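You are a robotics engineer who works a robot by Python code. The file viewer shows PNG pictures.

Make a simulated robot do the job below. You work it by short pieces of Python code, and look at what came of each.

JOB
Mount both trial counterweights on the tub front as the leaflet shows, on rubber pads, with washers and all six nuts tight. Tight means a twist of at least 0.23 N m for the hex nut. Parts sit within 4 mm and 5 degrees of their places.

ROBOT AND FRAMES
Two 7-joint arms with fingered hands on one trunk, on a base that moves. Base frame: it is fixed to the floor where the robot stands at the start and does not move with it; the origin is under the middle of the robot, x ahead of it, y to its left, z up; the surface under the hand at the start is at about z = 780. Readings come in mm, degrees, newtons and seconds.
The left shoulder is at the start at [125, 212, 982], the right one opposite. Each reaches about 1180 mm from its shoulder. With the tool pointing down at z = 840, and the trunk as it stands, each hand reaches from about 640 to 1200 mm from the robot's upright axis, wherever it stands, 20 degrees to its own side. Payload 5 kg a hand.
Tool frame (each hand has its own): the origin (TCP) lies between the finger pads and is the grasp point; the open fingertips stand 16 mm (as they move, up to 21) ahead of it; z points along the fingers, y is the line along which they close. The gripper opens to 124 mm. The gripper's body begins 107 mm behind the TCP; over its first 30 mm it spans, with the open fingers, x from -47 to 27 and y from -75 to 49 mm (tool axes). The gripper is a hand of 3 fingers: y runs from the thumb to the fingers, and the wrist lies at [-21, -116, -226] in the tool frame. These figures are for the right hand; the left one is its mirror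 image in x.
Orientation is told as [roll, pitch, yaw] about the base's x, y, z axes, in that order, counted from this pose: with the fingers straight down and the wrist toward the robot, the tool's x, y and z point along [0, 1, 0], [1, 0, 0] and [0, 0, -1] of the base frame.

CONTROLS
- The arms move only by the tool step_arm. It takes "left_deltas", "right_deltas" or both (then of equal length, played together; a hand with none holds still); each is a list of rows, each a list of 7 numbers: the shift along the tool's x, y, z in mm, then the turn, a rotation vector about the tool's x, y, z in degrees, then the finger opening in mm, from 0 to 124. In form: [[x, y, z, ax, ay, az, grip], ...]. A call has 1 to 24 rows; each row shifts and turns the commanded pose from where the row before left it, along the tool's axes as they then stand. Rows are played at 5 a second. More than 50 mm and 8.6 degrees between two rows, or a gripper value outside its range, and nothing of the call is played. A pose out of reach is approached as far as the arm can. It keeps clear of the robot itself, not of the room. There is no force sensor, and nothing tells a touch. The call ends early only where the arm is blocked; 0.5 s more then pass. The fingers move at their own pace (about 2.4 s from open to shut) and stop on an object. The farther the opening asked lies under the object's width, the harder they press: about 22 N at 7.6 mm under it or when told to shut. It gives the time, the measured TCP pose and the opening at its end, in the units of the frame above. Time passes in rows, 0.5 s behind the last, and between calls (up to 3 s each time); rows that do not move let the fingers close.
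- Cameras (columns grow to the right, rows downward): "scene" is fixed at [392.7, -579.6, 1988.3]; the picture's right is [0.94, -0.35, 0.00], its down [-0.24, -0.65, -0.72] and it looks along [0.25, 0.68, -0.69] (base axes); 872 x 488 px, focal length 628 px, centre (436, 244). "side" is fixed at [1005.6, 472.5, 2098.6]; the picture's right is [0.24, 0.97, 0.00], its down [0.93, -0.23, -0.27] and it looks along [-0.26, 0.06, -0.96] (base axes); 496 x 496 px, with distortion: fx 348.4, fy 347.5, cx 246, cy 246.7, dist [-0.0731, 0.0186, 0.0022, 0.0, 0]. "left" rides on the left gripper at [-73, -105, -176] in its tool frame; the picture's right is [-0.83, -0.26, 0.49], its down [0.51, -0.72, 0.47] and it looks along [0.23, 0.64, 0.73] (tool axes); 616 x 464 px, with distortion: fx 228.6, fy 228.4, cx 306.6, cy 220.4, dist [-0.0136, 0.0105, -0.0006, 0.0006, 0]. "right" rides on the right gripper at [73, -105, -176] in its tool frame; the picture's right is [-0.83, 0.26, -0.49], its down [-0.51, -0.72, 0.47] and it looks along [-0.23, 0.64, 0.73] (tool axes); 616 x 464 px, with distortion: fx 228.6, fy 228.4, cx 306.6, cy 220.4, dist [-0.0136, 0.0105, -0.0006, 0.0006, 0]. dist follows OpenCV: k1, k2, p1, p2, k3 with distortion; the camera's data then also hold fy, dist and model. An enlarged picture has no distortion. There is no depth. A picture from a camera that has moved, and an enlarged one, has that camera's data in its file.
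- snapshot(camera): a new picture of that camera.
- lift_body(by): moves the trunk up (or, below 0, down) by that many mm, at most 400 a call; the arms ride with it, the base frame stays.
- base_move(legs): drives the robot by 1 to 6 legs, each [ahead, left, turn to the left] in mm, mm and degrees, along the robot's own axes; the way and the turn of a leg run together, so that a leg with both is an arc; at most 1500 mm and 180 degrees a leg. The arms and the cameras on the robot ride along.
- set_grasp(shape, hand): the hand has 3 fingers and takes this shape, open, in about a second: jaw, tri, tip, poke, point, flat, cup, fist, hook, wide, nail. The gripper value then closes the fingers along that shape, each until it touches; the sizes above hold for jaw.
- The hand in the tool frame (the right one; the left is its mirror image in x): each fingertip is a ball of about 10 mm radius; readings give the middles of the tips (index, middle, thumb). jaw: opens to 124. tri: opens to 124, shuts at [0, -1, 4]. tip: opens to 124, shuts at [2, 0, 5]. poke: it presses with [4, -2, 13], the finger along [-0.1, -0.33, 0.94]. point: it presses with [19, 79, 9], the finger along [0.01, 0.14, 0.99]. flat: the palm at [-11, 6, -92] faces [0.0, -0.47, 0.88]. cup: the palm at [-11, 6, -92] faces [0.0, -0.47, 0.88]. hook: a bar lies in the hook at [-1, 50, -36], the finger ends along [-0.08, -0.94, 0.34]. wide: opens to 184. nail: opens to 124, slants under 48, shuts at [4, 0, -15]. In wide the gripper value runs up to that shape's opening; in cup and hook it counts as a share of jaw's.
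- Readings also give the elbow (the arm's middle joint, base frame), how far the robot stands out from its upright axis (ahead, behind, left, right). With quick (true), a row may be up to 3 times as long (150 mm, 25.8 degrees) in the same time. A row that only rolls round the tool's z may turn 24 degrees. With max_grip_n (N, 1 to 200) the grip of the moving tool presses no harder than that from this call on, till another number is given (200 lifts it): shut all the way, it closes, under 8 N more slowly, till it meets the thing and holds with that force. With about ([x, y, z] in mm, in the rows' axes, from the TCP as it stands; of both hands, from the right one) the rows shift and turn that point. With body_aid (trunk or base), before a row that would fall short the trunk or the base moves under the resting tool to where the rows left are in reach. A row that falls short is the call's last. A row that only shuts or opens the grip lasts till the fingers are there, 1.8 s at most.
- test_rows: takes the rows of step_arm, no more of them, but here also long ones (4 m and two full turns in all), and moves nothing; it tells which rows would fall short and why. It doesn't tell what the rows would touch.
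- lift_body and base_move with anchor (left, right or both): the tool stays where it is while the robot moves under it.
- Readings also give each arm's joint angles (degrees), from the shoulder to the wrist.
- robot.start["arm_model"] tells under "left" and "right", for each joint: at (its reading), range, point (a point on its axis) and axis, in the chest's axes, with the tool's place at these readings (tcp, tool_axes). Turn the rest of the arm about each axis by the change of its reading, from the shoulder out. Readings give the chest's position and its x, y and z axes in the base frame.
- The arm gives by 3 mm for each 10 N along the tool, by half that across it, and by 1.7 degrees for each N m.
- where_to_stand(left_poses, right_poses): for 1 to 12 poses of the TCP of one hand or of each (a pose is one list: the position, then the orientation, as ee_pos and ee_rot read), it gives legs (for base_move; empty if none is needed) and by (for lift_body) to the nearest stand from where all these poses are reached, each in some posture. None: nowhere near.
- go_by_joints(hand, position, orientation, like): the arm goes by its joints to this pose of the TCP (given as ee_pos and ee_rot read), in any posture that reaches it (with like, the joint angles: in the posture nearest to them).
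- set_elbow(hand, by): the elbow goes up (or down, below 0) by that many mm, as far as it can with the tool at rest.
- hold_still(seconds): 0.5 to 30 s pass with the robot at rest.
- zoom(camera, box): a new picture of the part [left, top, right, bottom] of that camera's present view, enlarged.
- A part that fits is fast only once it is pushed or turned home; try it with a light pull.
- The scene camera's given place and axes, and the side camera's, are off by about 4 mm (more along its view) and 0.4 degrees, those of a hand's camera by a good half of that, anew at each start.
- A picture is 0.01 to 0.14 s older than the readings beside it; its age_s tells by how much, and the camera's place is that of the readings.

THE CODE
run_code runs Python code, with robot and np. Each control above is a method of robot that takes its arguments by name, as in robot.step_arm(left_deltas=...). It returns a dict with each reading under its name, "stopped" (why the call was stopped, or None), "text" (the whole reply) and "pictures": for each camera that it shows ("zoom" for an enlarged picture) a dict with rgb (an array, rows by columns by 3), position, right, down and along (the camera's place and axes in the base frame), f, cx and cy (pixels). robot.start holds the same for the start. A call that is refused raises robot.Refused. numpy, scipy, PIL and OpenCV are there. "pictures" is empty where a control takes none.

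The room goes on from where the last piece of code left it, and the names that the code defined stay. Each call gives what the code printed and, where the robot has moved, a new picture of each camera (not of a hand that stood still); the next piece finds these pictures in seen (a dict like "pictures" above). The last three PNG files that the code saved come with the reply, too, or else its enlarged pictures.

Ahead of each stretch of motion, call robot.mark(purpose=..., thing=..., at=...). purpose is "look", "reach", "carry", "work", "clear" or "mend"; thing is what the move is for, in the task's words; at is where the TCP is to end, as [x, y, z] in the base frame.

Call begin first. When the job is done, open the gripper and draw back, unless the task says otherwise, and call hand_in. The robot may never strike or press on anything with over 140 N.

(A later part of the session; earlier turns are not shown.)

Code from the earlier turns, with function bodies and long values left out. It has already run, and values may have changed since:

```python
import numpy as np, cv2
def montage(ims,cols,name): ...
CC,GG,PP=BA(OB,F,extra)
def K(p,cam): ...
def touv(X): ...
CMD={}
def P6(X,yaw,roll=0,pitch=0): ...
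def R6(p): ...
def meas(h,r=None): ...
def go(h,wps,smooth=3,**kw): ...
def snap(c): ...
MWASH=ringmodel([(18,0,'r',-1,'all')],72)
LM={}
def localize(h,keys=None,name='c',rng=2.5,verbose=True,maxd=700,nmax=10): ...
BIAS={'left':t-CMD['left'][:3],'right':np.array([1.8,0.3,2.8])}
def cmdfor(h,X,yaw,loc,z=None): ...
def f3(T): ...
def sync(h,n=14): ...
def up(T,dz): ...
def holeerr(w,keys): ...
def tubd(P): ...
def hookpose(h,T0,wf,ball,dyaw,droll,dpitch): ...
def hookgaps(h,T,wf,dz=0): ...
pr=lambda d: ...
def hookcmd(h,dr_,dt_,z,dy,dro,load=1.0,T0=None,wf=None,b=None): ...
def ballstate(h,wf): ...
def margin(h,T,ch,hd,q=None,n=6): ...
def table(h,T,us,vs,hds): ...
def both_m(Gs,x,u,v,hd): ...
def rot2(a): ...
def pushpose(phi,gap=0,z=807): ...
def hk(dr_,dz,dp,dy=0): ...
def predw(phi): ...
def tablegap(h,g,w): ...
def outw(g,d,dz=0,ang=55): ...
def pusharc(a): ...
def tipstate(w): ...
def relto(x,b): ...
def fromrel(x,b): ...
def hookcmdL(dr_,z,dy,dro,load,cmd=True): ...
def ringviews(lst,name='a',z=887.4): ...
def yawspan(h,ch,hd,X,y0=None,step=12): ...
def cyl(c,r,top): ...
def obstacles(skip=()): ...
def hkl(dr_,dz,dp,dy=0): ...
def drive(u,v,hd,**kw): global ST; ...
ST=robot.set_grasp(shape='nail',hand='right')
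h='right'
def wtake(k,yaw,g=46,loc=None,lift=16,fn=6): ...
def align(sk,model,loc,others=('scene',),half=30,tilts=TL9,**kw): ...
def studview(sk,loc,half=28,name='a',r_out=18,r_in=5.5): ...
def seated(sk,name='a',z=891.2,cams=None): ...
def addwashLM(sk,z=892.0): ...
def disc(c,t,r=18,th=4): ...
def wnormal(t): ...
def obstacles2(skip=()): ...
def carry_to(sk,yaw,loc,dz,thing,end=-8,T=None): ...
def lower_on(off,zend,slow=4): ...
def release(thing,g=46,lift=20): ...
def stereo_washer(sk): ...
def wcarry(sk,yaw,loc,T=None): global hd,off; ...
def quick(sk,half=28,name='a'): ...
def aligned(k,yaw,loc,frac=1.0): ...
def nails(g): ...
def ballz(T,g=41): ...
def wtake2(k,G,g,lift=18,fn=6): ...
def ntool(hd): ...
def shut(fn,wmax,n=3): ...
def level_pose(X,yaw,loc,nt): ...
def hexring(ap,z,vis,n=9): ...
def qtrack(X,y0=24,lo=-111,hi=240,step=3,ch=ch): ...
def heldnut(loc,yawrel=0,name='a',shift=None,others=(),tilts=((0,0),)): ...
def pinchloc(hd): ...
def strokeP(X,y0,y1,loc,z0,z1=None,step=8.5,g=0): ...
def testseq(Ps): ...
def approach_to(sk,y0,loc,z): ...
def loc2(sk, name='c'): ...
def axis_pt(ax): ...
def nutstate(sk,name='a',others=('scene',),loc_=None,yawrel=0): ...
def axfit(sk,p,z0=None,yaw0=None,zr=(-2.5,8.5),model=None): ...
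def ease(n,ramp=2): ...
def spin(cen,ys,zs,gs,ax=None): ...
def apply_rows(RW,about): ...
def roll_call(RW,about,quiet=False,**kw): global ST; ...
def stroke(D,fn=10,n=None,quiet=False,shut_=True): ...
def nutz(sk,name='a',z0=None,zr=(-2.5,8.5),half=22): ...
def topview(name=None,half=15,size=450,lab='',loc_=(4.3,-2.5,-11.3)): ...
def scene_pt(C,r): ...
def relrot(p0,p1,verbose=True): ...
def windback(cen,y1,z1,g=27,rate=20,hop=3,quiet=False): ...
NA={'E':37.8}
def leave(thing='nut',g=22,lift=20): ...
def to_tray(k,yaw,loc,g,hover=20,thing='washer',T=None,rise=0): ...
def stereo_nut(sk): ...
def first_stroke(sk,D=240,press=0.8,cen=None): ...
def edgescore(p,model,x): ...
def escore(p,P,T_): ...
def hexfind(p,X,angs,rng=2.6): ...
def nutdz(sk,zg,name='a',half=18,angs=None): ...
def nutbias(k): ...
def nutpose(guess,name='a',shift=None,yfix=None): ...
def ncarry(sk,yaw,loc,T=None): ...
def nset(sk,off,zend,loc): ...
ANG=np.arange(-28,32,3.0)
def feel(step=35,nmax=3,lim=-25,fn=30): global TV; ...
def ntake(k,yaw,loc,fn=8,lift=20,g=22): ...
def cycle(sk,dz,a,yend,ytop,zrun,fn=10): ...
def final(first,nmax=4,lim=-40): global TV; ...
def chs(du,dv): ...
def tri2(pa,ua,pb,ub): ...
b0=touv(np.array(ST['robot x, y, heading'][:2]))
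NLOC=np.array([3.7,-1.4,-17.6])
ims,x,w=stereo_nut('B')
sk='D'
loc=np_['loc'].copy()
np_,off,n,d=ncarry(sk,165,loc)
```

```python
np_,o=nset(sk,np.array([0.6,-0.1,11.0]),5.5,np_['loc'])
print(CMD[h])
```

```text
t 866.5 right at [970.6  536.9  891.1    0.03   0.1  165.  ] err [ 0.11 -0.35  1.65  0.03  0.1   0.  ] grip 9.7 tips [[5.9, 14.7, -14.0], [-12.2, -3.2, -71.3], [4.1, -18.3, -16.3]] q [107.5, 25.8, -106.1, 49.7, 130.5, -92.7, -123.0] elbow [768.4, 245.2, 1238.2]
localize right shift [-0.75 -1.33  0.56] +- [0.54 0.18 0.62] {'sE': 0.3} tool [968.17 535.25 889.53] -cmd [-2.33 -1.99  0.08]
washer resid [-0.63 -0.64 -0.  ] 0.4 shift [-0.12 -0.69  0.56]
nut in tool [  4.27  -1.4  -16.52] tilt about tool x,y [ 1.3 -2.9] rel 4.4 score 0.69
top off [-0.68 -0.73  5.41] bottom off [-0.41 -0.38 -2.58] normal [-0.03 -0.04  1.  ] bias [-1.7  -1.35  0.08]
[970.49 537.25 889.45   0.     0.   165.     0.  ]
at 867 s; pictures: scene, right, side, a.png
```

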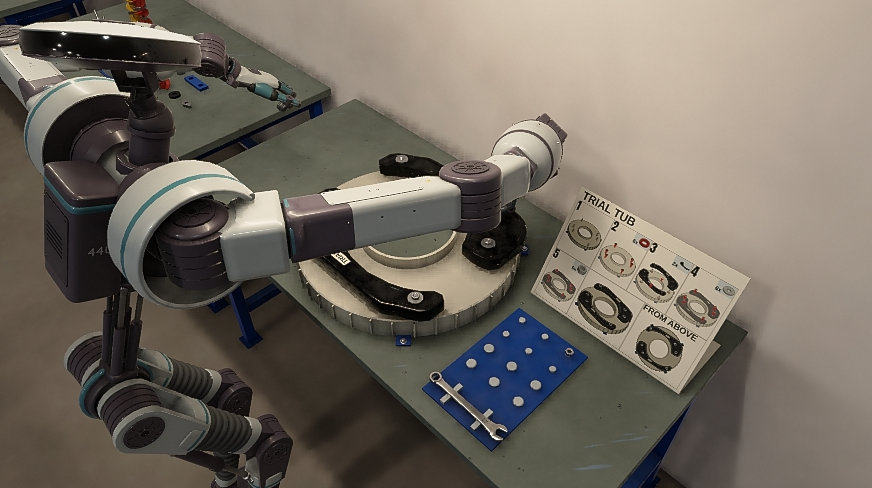

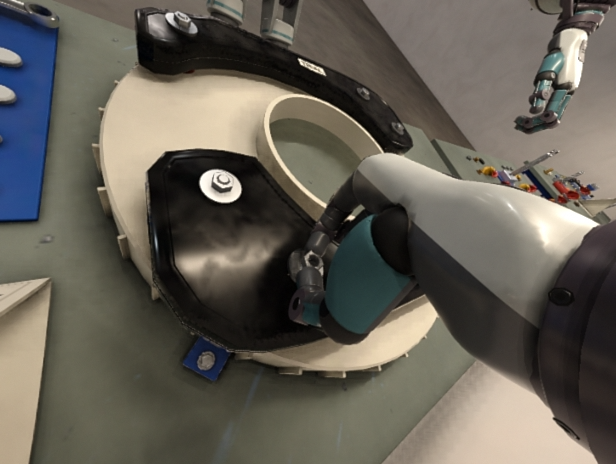

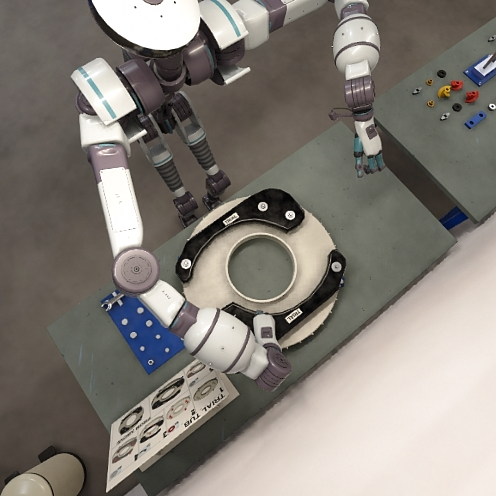

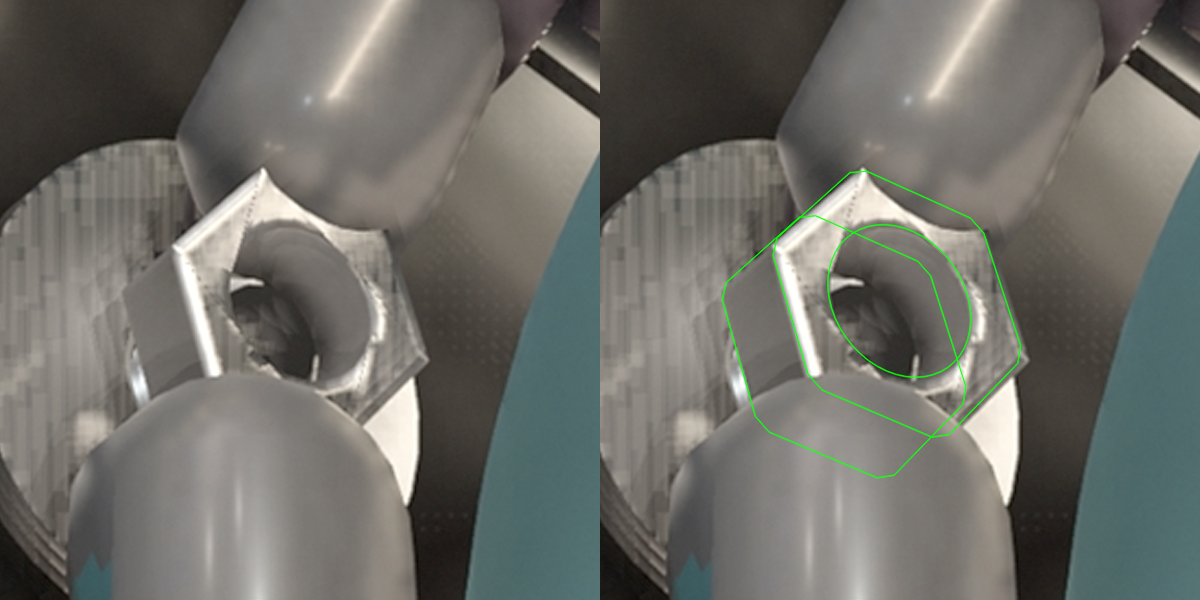

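```python
AX=np.array([5.2,0.4,0])
CEN=first_stroke(sk,press=1.4)
im,rel=topview(name='b',loc_=(4.3,-1.5,-15))
np2=nutpose([4,-1.4,-15.5],yfix=-1.4)
print(np2['X']-PP['sD'],CMD[h],ANG)
```

```text
axis now - nominal [-0.89 -0.2 ]
t 873.6 right at [964.8  529.8  889.6    0.03  -0.1  -75.4 ] err [ 0.28 -1.76  1.95  0.03 -0.1  -0.4 ] grip 9.3 tips [[6.2, 14.0, -14.6], [-12.2, -3.2, -71.3], [2.7, -18.3, -15.7]] q [108.6, 26.6, -105.0, 78.1, 71.7, -105.2, 150.5] elbow [768.8, 239.4, 1244.3]
hand yaw -75.35 lag -0.35 nut rel 7.5 nut 52.2
nut in tool [  4.14  -1.4  -13.12] tilt about tool x,y [5.2 1.4] rel 3.8 score 0.74
[-0.12  0.66  0.77] [964.52 531.56 887.65   0.     0.   -75.     0.  ] [-28. -25. -22. -19. -16. -13. -10.  -7.  -4.  -1.   2.   5.   8.  11.  14.  17.  20.  23.  26.  29.]
at 874 s; pictures: scene, right, side, b.png, a.png
```

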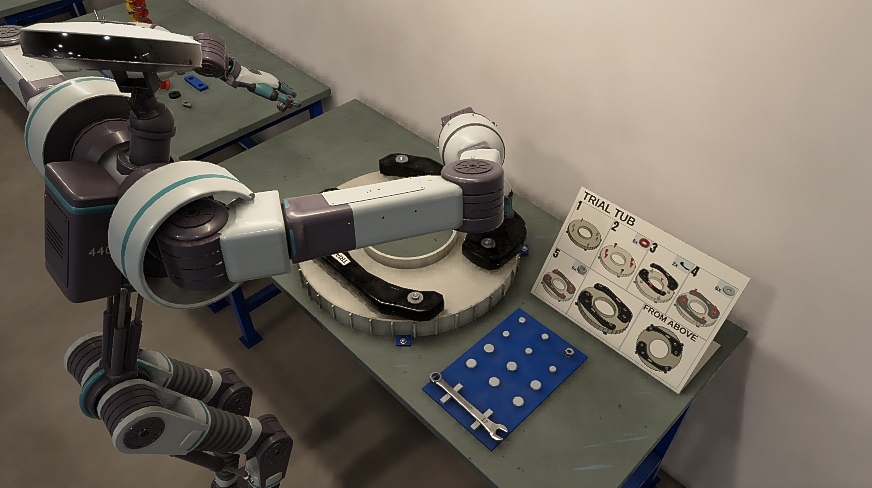

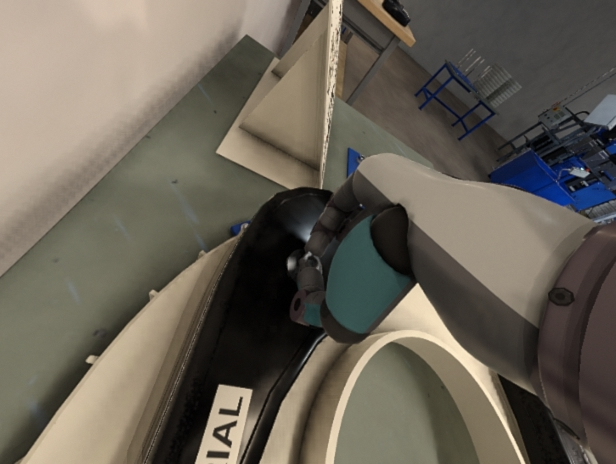

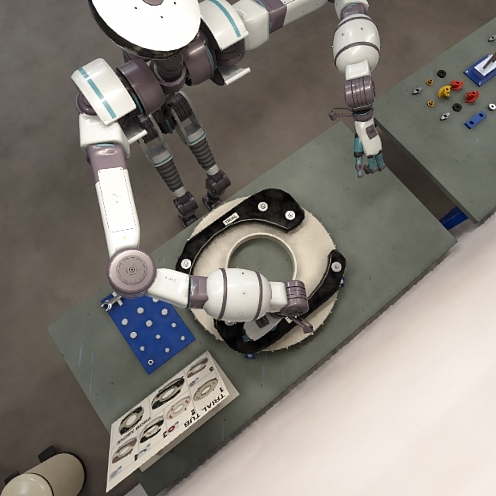

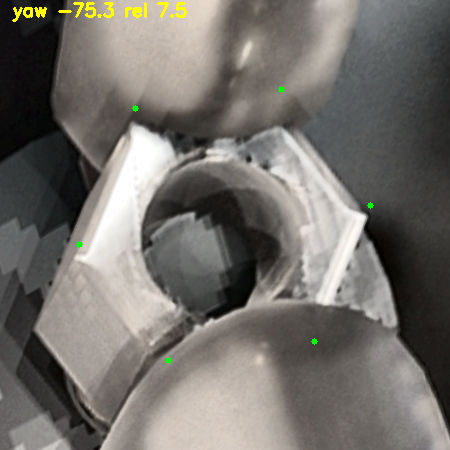

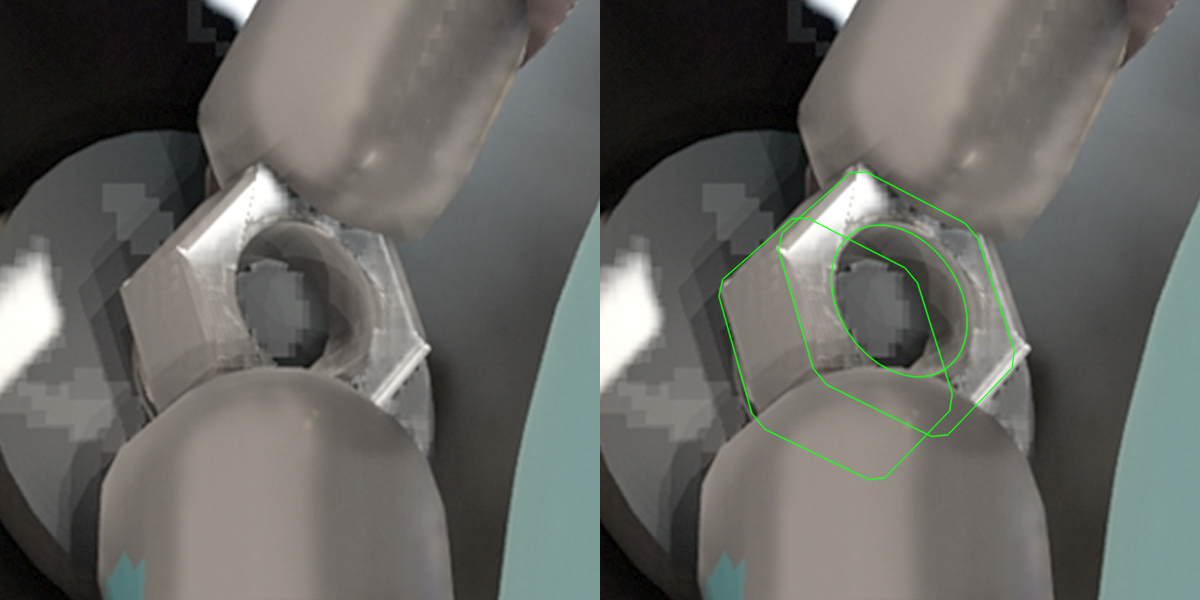

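```python
ZRUN=886.8
windback(CEN,168,ZRUN)
dz,a,ims=nutdz(sk,3.5,angs=ANG)
```

```text
t 878.6 right at [970.1  536.3  887.5    0.47   0.31 167.9 ] err [-1.02 -1.23  0.7   0.47  0.31 -0.1 ] grip 28.4 tips [[3.1, 24.3, -14.6], [-11.8, -3.9, -56.8], [2.9, -23.5, -15.5]] q [102.8, 26.1, -93.4, 49.3, 120.0, -98.2, -122.7] elbow [762.7, 242.9, 1204.8]
nut dz 3.55 (0.66) angle 51.9 rel 4.0 (0.84) loc [  4.5  -2.5 -17.8]
at 879 s; pictures: scene, right, side, a.png
```

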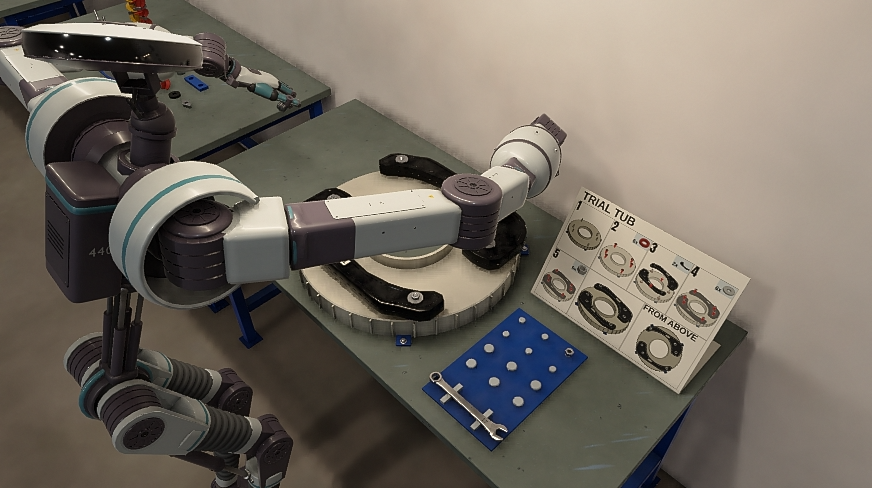

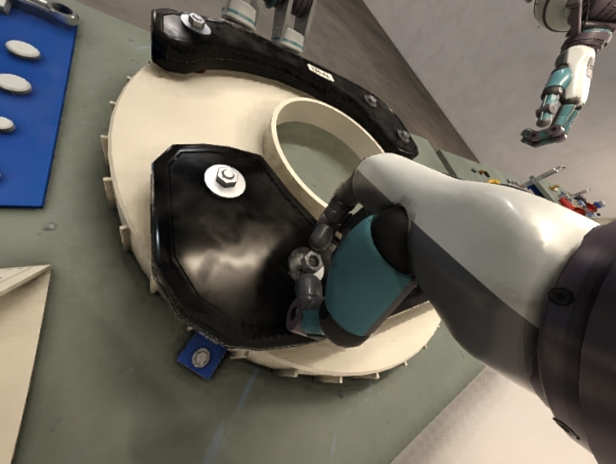

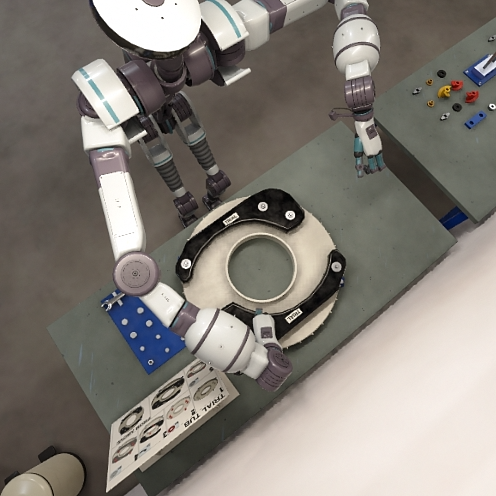

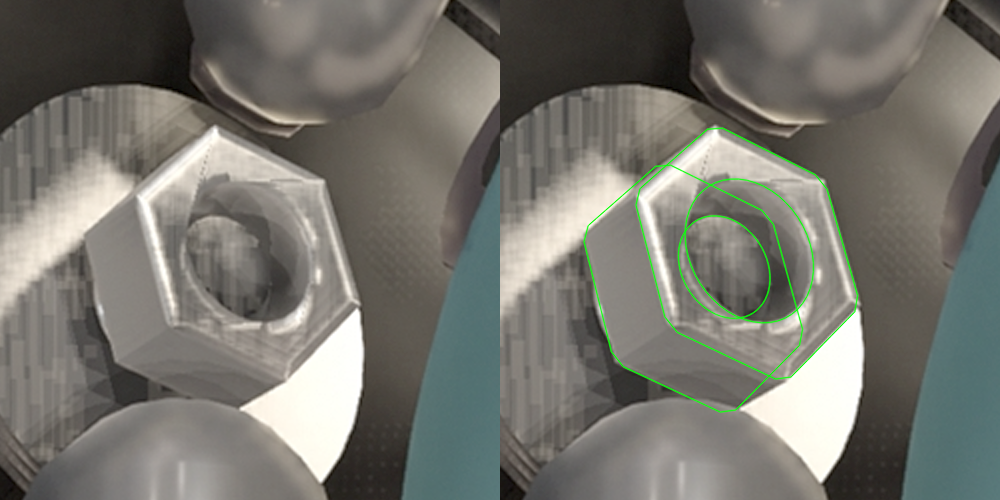

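```python
robot.mark(purpose='work',thing='nut',at=f3(CMD[h][:6]))
ims=[]
for i in range(3):
    dz,a,im=cycle(sk,dz,a,CMD[h][5]-240,172,ZRUN); ims.append(im)
montage(ims,3,'a'); print(CMD[h],ST['right_joints'] if 'right_joints' in ST else '')
```

```text
hand yaw -71.91 lag 0.09 nut rel 9.0 nut 57.1
nut dz 2.50 (0.92) angle 59.1 rel 5.0 (0.82) loc [  4.4  -1.1 -15.7]
  stroke 240 err [ 0.4 -1.9 -0.1] t 889.2
hand yaw -121.56 lag 4.44 nut rel 8.0 nut 6.4
nut dz 2.20 (0.82) angle 5.9 rel 2.0 (0.74) loc [  5.7   1.7 -14.1]
  stroke 240 err [ 1.1 -0.2  1.8] t 902.0
hand yaw -116.20 lag 4.80 nut rel 6.5 nut 10.3
nut dz 0.45 (1.00) angle 8.7 rel 1.5 (0.84) loc [  5.5   0.8 -12.8]
  stroke 240 err [ 2.5 -1.   3.3] t 914.1
[974.25 534.98 886.8    0.     0.   122.5   27.  ]
at 914 s; pictures: scene, right, side, a.png
```

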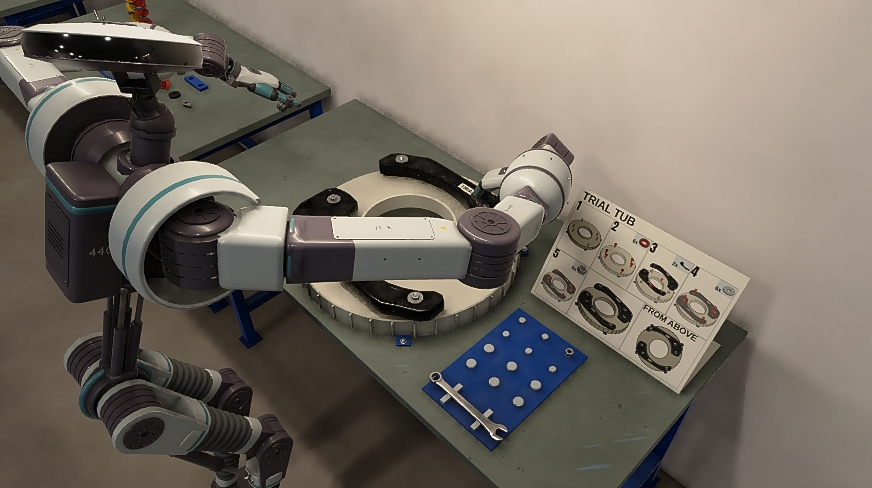

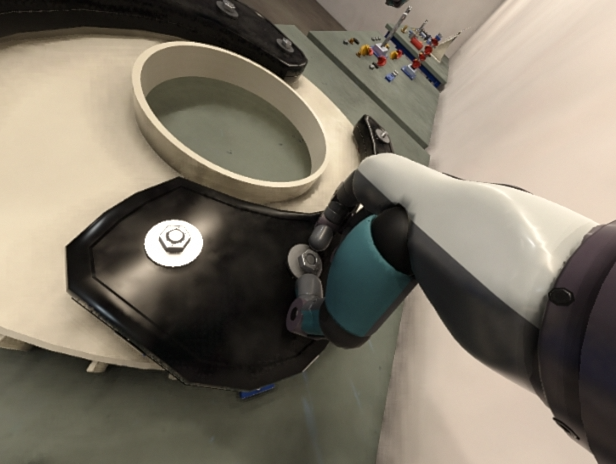

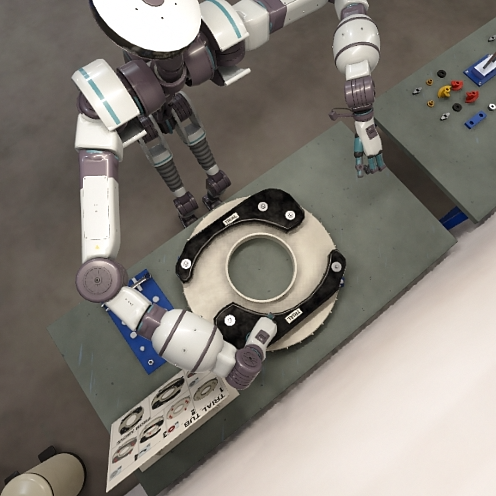

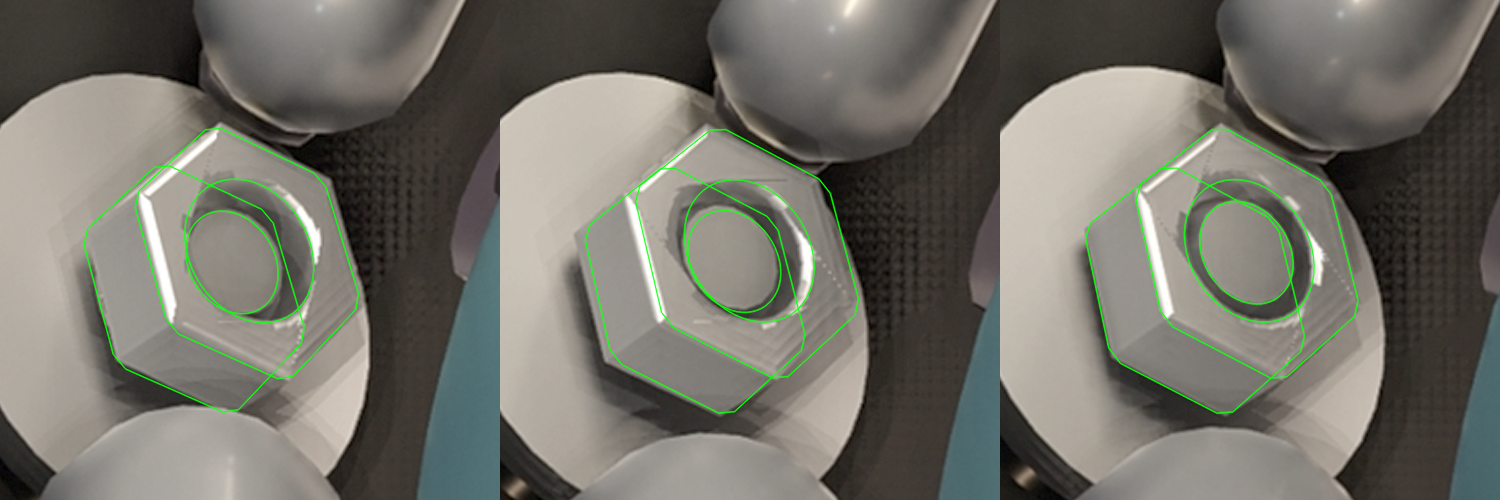

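```python
ims=[]
dz,a,im=cycle(sk,dz,a,-98,185,ZRUN); ims.append(im)
dz,a,im=cycle(sk,dz,a,max(CMD[h][5]-240,-98),140,ZRUN); ims.append(im)
montage(ims,2,'a'); print(CMD[h])
```

```text
hand yaw -93.11 lag 4.89 nut rel 6.0 nut 32.9
nut dz -0.55 (0.60) angle 34.0 rel 4.0 (0.82) loc [  4.    0.9 -12. ]
  stroke 221 err [-0.9  1.   2.7] t 925.6
hand yaw -89.77 lag 5.23 nut rel 7.0 nut 37.2
nut dz -1.25 (0.61) angle 37.7 rel 3.5 (0.85) loc [  6.7   0.3 -11.5]
  stroke 240 err [0.4 0.3 2.8] t 936.5
[974.84 532.03 886.8    0.     0.    89.    27.  ]
at 937 s; pictures: scene, right, side, a.png
```

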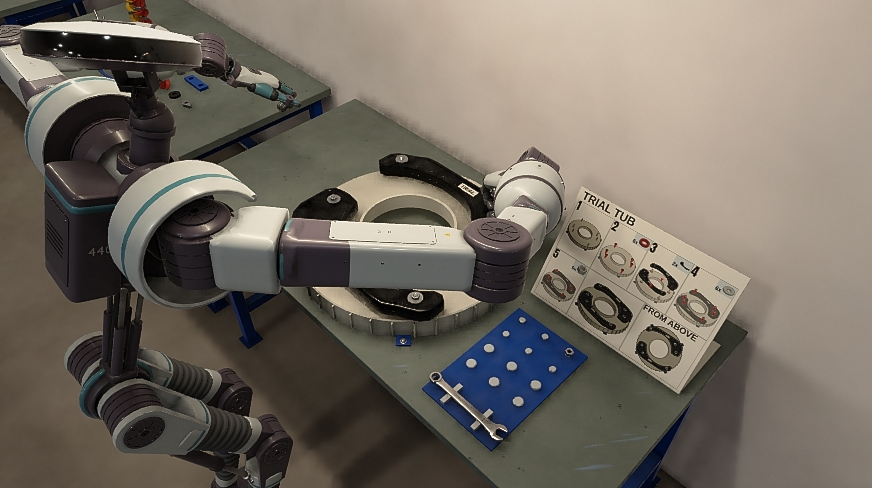

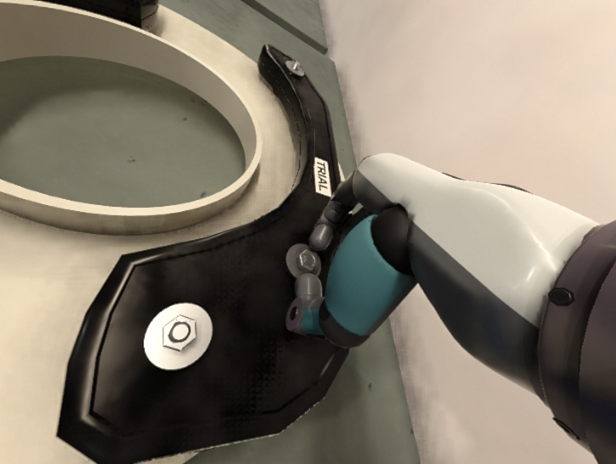

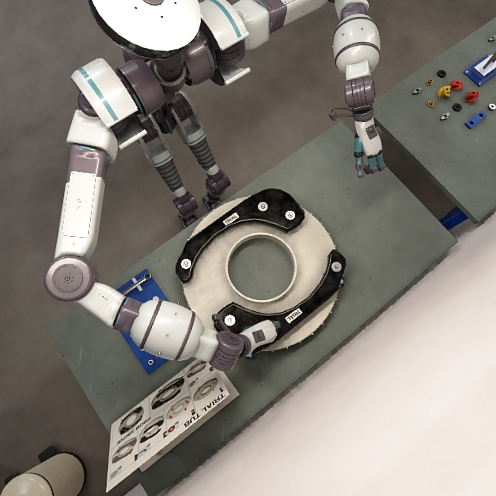

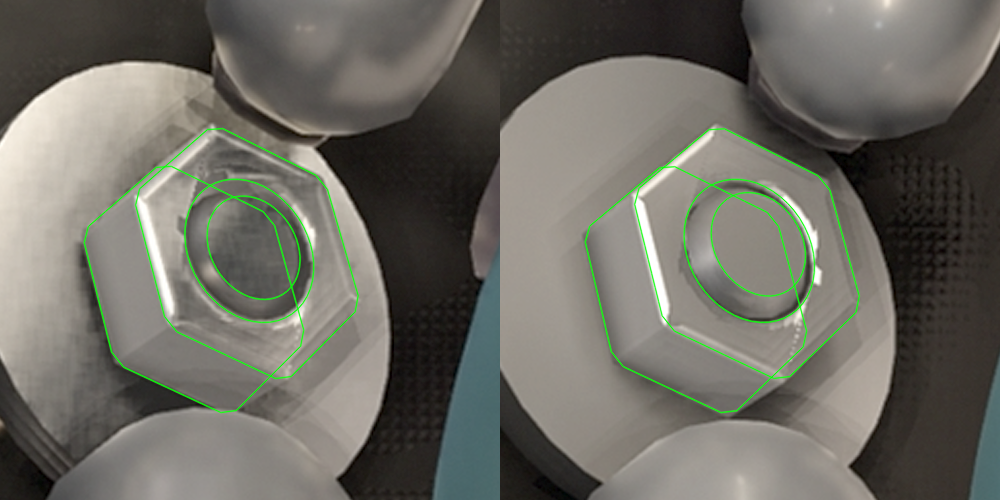

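```python
print(meas(h)); sync(h); print(ST['text'][:1200])
```

```text
[977.1  531.7  888.8    0.39   0.13  94.2 ]
sync right [976.98 532.38 887.73   0.07   0.33  93.85] was [974.84 532.03 886.8    0.     0.    89.  ] rms 0.49
t: 936.5
left_ee_pos: [486.8, 1014.7, 1012.1]
left_ee_rot: [0.0, 0.0, 22.8]
left_grip_width: 39.6
left_shape: hook
left_fingertips: [[-11.8, 42.5, -20.0], [15.2, 46.2, -11.0], [-62.0, 59.7, -50.7]]
left_joint angles: [117.1, 94.6, -101.7, 132.0, 58.9, -56.9, 46.4]
left_elbow: [-63.0, 1069.8, 1282.9]
right_ee_pos: [977.1, 531.7, 888.8]
right_ee_rot: [0.1, -0.4, 94.2]
right_grip_width: 28.1
right_shape: nail
right_fingertips: [[3.9, 23.0, -15.4], [-12.4, -4.3, -56.7], [3.8, -25.1, -16.3]]
right_joint angles: [105.1, 45.6, -99.5, 78.5, 118.0, -47.5, -53.1]
right_elbow: [744.8, 83.4, 1233.1]
right joints allow a turn about the tool's z of: [30.0, -130.0]
trunk travel left (down, up): [-477.0, 87.0]
robot x, y, heading: [151.3, 410.2, 22.8]
stands out: [853.0, 260.0, 773.0, 614.0]
chest position: [193.1, 424.9, 1295.6]
chest axes: [[0.8502, 0.3589, -0.3852], [-0.3889, 0.9213, 0.0], [0.3549, 0.1498, 0.9228]]
at 937 s; pictures: scene, side
```

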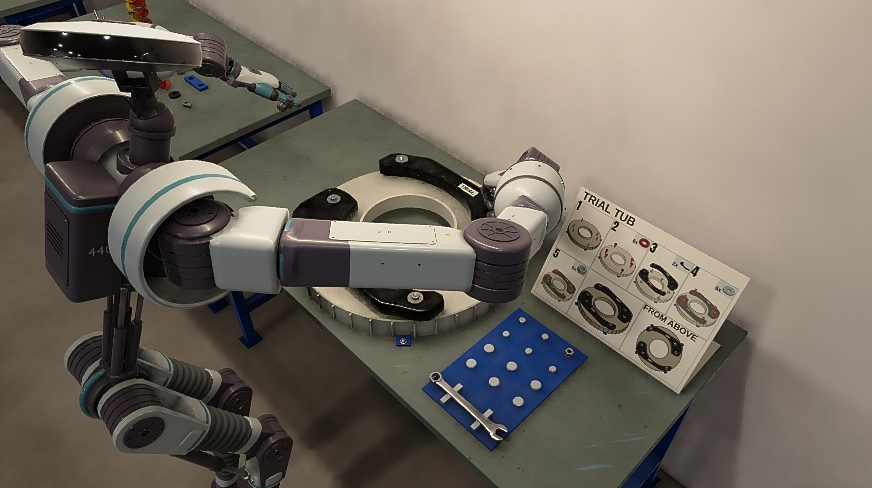

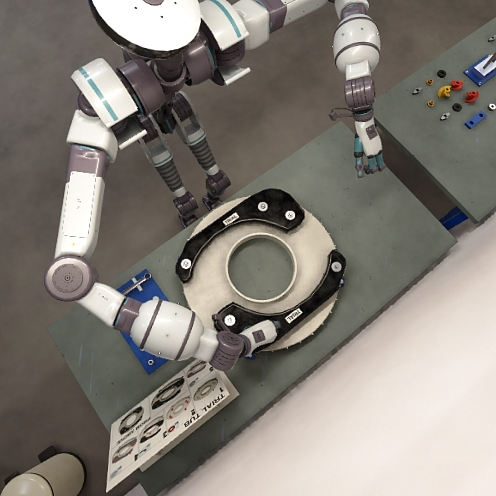

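```python
roll_call([[1.4,0,0.7,0,0,0,20],[0,0,0,0,0,0,0],[0,0,0,0,0,0,0]],AX,max_grip_n=30,quiet=True)
stroke(115,fn=30,n=14,shut_=False); im,rel=topview(loc_=(4.6,-1.5,-10)); TV=[im]
st=not -2<rel<13
if not st: st=feel(nmax=3,lim=-95)
montage(TV,len(TV),'a'); print('stalled',st)
```

```text
t 941.9 right at [966.1  526.4  890.2    0.42   0.27 -20.8 ] err [-2.01 -1.23  3.13  0.35 -0.06  0.35] grip 11.1 tips [[6.5, 16.7, -13.4], [-12.7, -2.7, -70.7], [1.8, -15.7, -16.5]] q [111.5, 38.7, -109.1, 97.3, 50.3, -81.6, 112.2] elbow [762.9, 139.6, 1264.0]
hand yaw -20.83 lag 0.31 nut rel 18.5 nut 57.7
stalled True
at 942 s; pictures: scene, right, side, a.png
```

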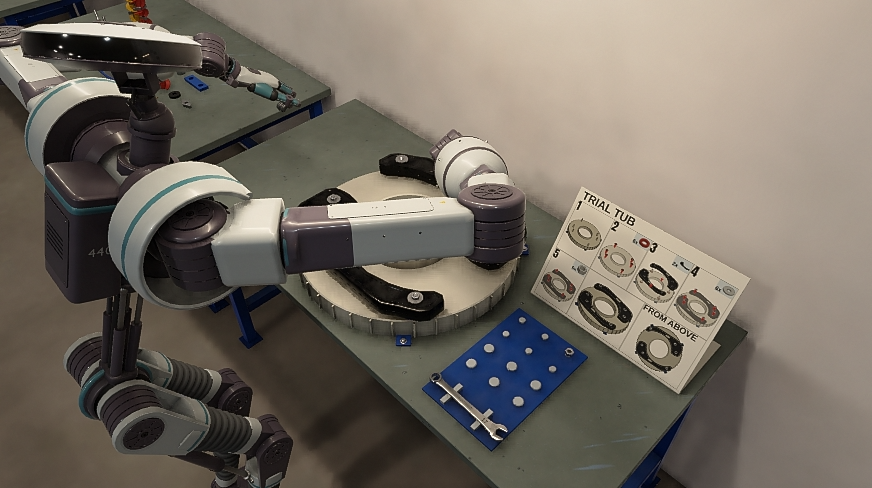

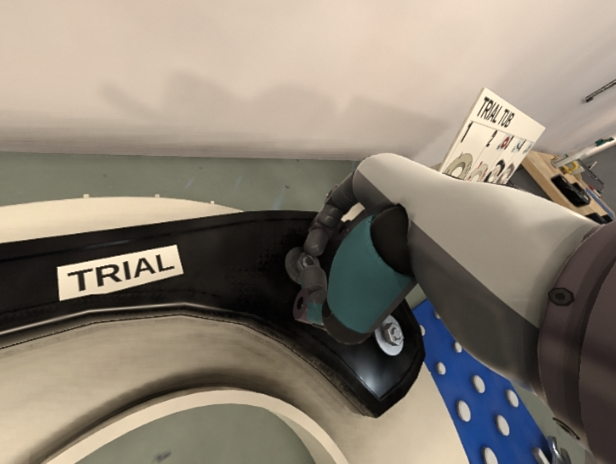

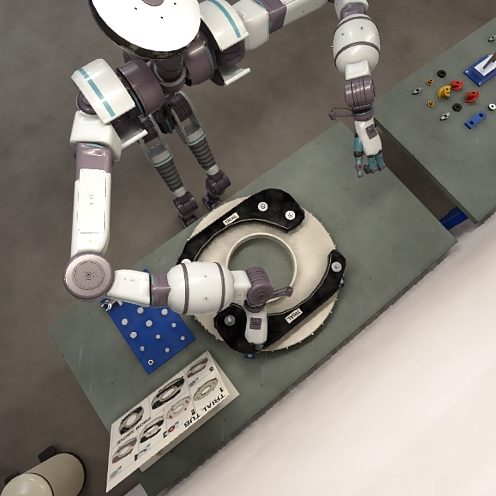

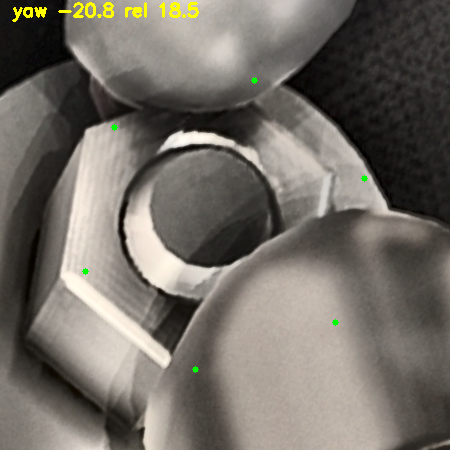

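```python
robot.mark(purpose='clear',thing='nut',at=f3(up(CMD[h][:6],18)))
roll_call([[0,0,0,0,0,0,27]],AX,quiet=True)
dz,a,ims=nutdz(sk,-1.8,angs=ANG,name='b')
LM.pop('uD',None)
BIAS[h]=np.array([0.0,1.2,1.2])
to_tray('n5',52,NLOC,22,hover=28,thing='nut',rise=18)
b=nutbias('n5')
bs={c:K(snap(c),c) for c in('scene','side')}; ims,x,w=stereo_nut('D'); montage(ims,2,'c')
```

```text
nut dz -2.00 (0.79) angle 0.4 rel 21.5 (0.72) loc [  5.7  -2.3 -12.4]
t 947.7 right at [987.3 127.5 809.8   0.2   0.1  52. ] err [ 0.62  0.91 -0.78  0.2   0.1   0.  ] grip 22.9 tips [[4.8, 21.0, -14.1], [-12.8, -4.4, -56.5], [2.8, -21.9, -16.2]] q [104.8, 78.3, -113.1, 85.7, 120.0, -27.5, -43.9] elbow [585.7, -138.2, 1257.0]
seen [-0.35 -1.45  0.  ] -5.323394648602391 0.65 bias [ 0.9   0.65 -1.67]
D nut-stud [-0.37 -0.57 -1.04] angle 0.2 0.7 washer [-0.63  0.68 -9.64] [0.2 0.1] 0.96
at 948 s; pictures: scene, right, side, b.png, a.png, c.png
```

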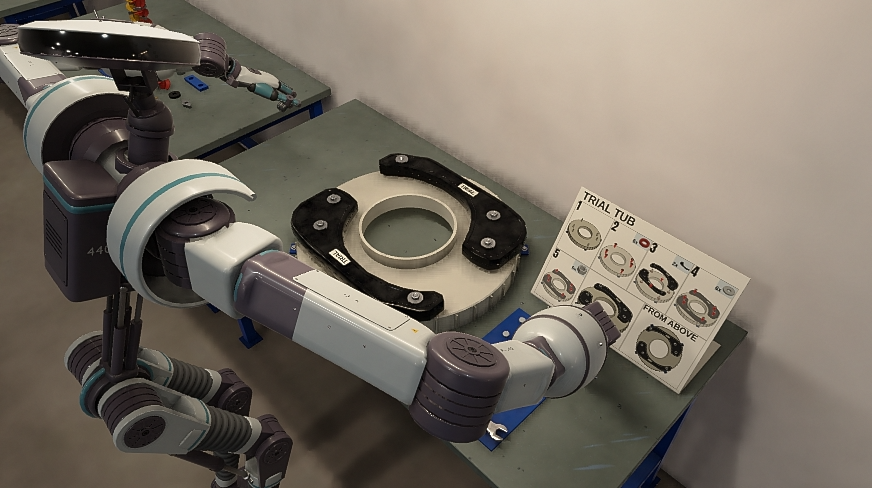

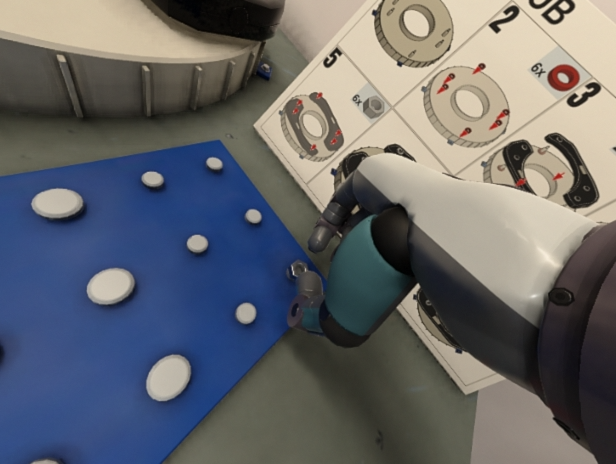

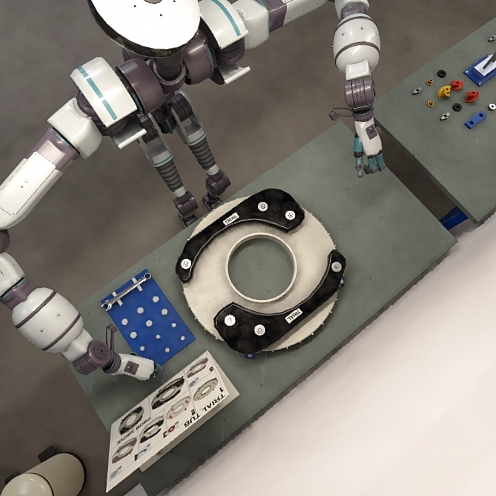

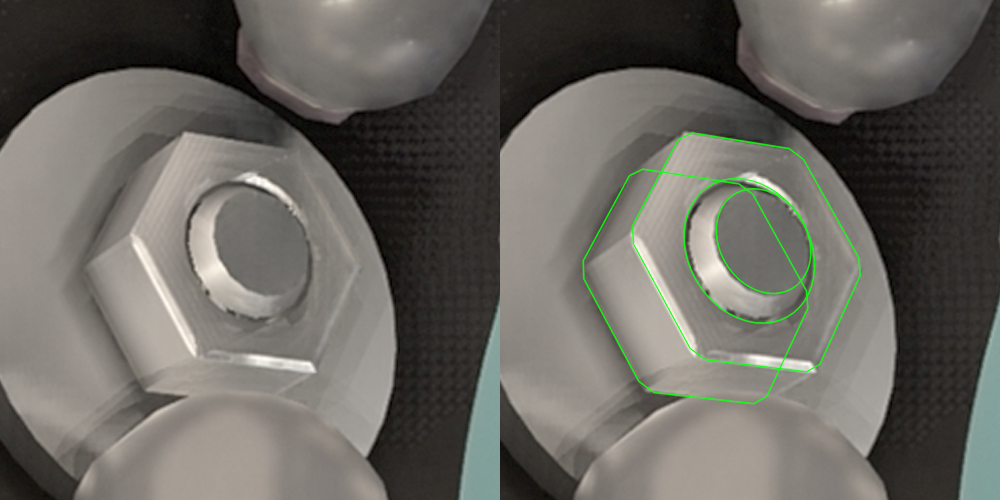

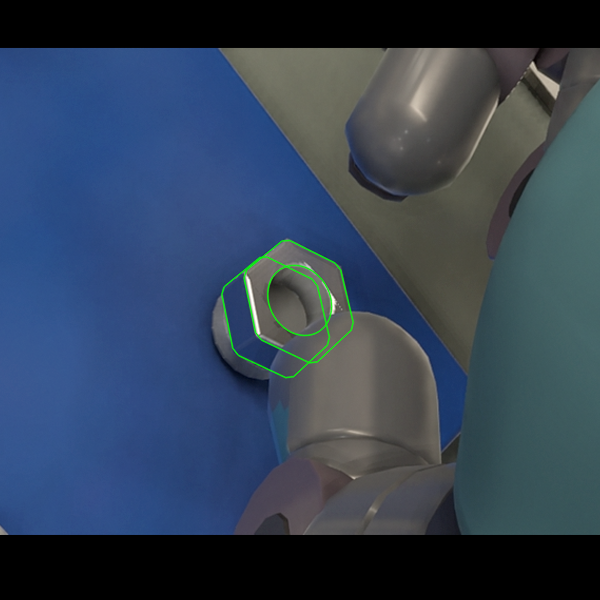

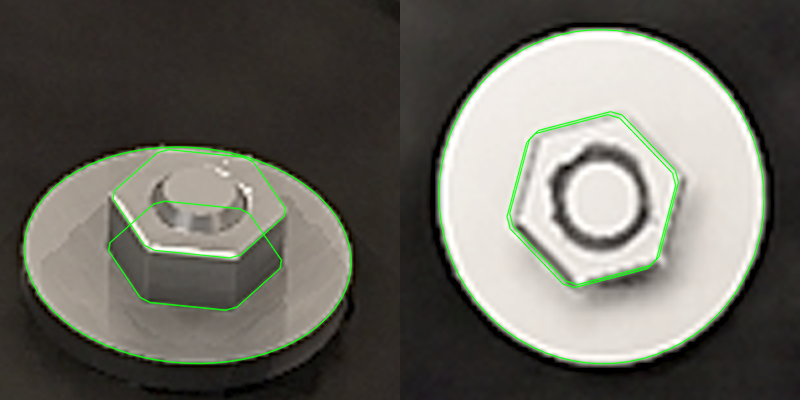

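```python
LM['uD']=(w[:3].copy(),MWASH,24); NA['D']=0.3
BIAS[h]=np.array([0.6,0.8,0.0])
robot.mark(purpose='reach',thing='nut',at=f3(cmdfor(h,PP['n5'],52,NLOC)))
ntake('n5',52,NLOC)
np_=nutpose([4,-1.3,-18],yfix=-1.3)
for y0,y1 in((150,-90),(155,-85),(165,-75)):
    print(y0,y1,testseq([approach_to('C',y0,np_['loc'],890)[:],strokeP(PP['sC'],y0,y1,np_['loc'],890,step=15)[1:]])[:400])
```

```text
t 949.0 right at [985.6 127.5 782.3   0.2   0.1  52. ] err [-0.48  0.51 -1.48  0.2   0.1   0.  ] grip 22.9 tips [[4.8, 21.0, -14.1], [-12.8, -4.4, -56.5], [2.8, -21.9, -16.2]] q [103.7, 76.7, -115.3, 84.0, 124.3, -24.7, -47.8] elbow [596.6, -132.4, 1252.5]
width 13.9 [[6.0, 15.4, -15.9], [-12.7, -4.4, -64.1], [2.7, -18.8, -18.7]]
width 12.6 [[6.0, 15.4, -15.9], [-12.4, -3.7, -70.1], [3.8, -17.8, -16.5]]
t 951.9 right at [987.   126.8  803.5    0.14   0.02  52.  ] err [ 0.92 -0.19 -0.28  0.14  0.02  0.  ] grip 12.3 tips [[6.0, 15.4, -15.9], [-12.6, -3.4, -72.4], [3.8, -17.8, -16.5]] q [105.7, 77.9, -115.1, 85.5, 121.1, -26.4, -44.7] elbow [589.1, -138.1, 1258.4]
nut in tool [  3.36  -1.3  -18.15] tilt about tool x,y [5.3 1.3] rel 1.7 score 0.67
150 -90 every row is in reach
right fingertips at the last pose, as now bent (base frame): [[825.0, 839.0, 905.0], [806.0, 857.0, 961.0], [822.0, 871.0, 907.0]]
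155 -85 every row is in reach
right fingertips at the last pose, as now bent (base frame): [[826.0, 839.0, 905.0], [805.0, 855.0, 961.0], [820.0, 871.0, 907.0]]
165 -75 every row is in reach
right fingertips at the last pose, as now bent (base frame): [[829.0, 840.0, 905.0], [806.0, 853.0, 961.0], [817.0, 870.0, 907.0]]
at 952 s; pictures: scene, right, side, a.png
```

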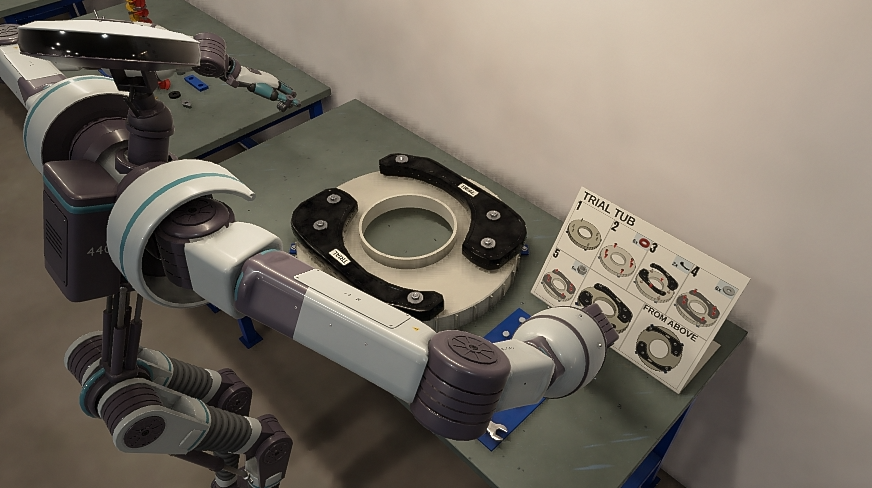

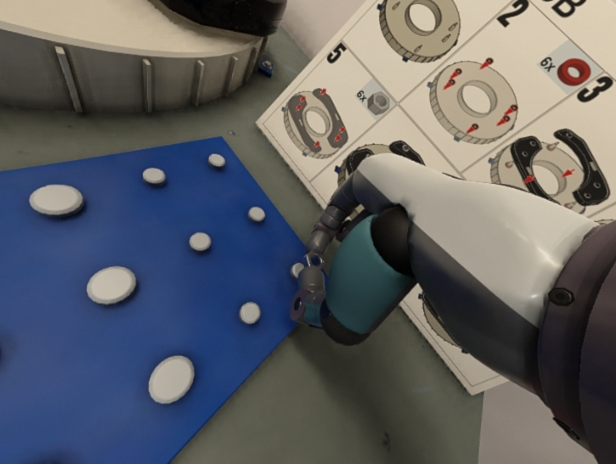

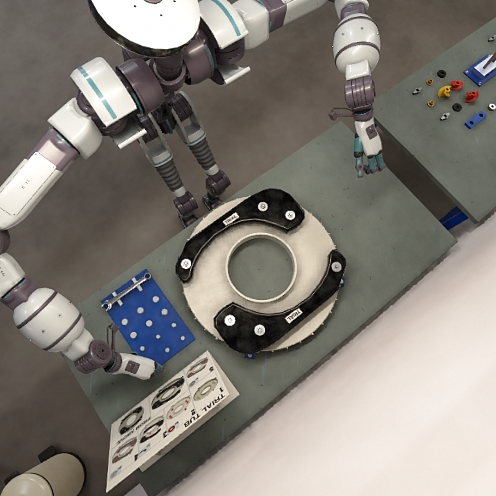

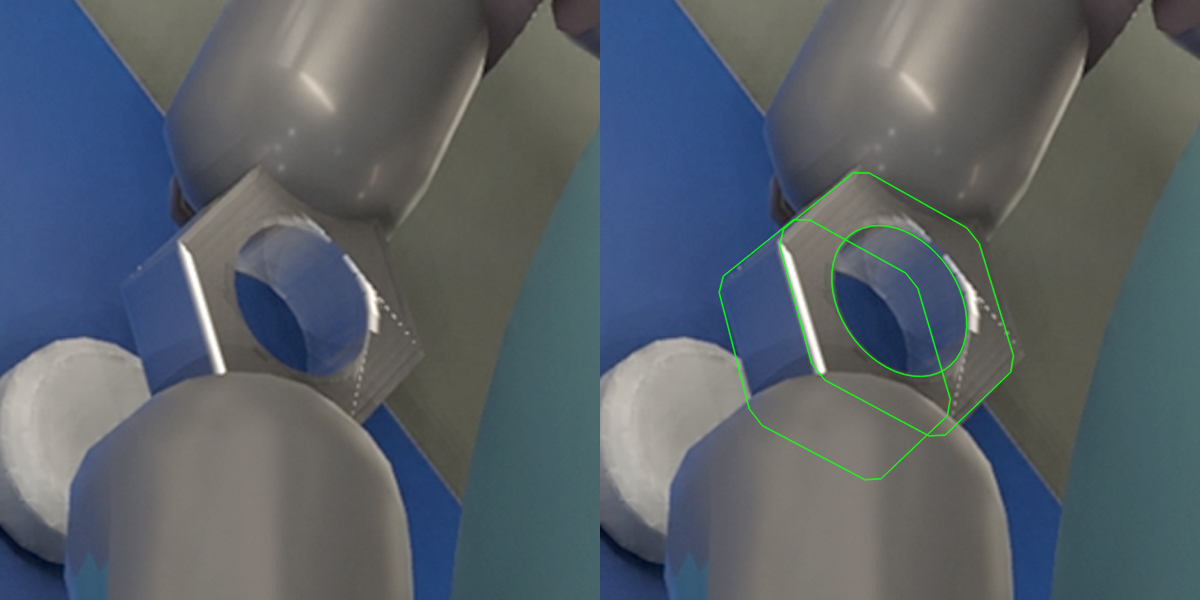

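```python
sk='C'; loc=np_['loc'].copy()
np_,off,n,d=ncarry(sk,155,loc)
```

```text
t 959.7 right at [823.7  860.1  892.7   -0.18   0.09 154.8 ] err [-0.4   0.36 -1.39 -0.18  0.09 -0.2 ] grip 10.9 tips [[6.0, 14.4, -13.9], [-12.6, -3.4, -72.4], [2.6, -17.6, -15.5]] q [104.3, -1.2, -99.1, 38.3, 129.2, -81.7, -98.8] elbow [708.9, 464.7, 1211.8]
localize right shift [-0.3  -0.59  0.57] +- [0.7  0.22 0.45] {'uB': 0.3} tool [822.89 858.75 893.44] -cmd [-1.21 -0.99 -0.65]
washer resid [-0.29 -0.65 -0.  ] 0.49 shift [-0.01  0.06  0.57]
nut in tool [  3.48  -1.4  -17.38] tilt about tool x,y [3.8 0.4] rel 4.1 score 0.72
top off [ 0.89  0.39 10.2 ] bottom off [1.32 0.08 2.21] normal [-0.05  0.04  1.  ]
at 960 s; pictures: scene, right, side, c.png, a.png
```

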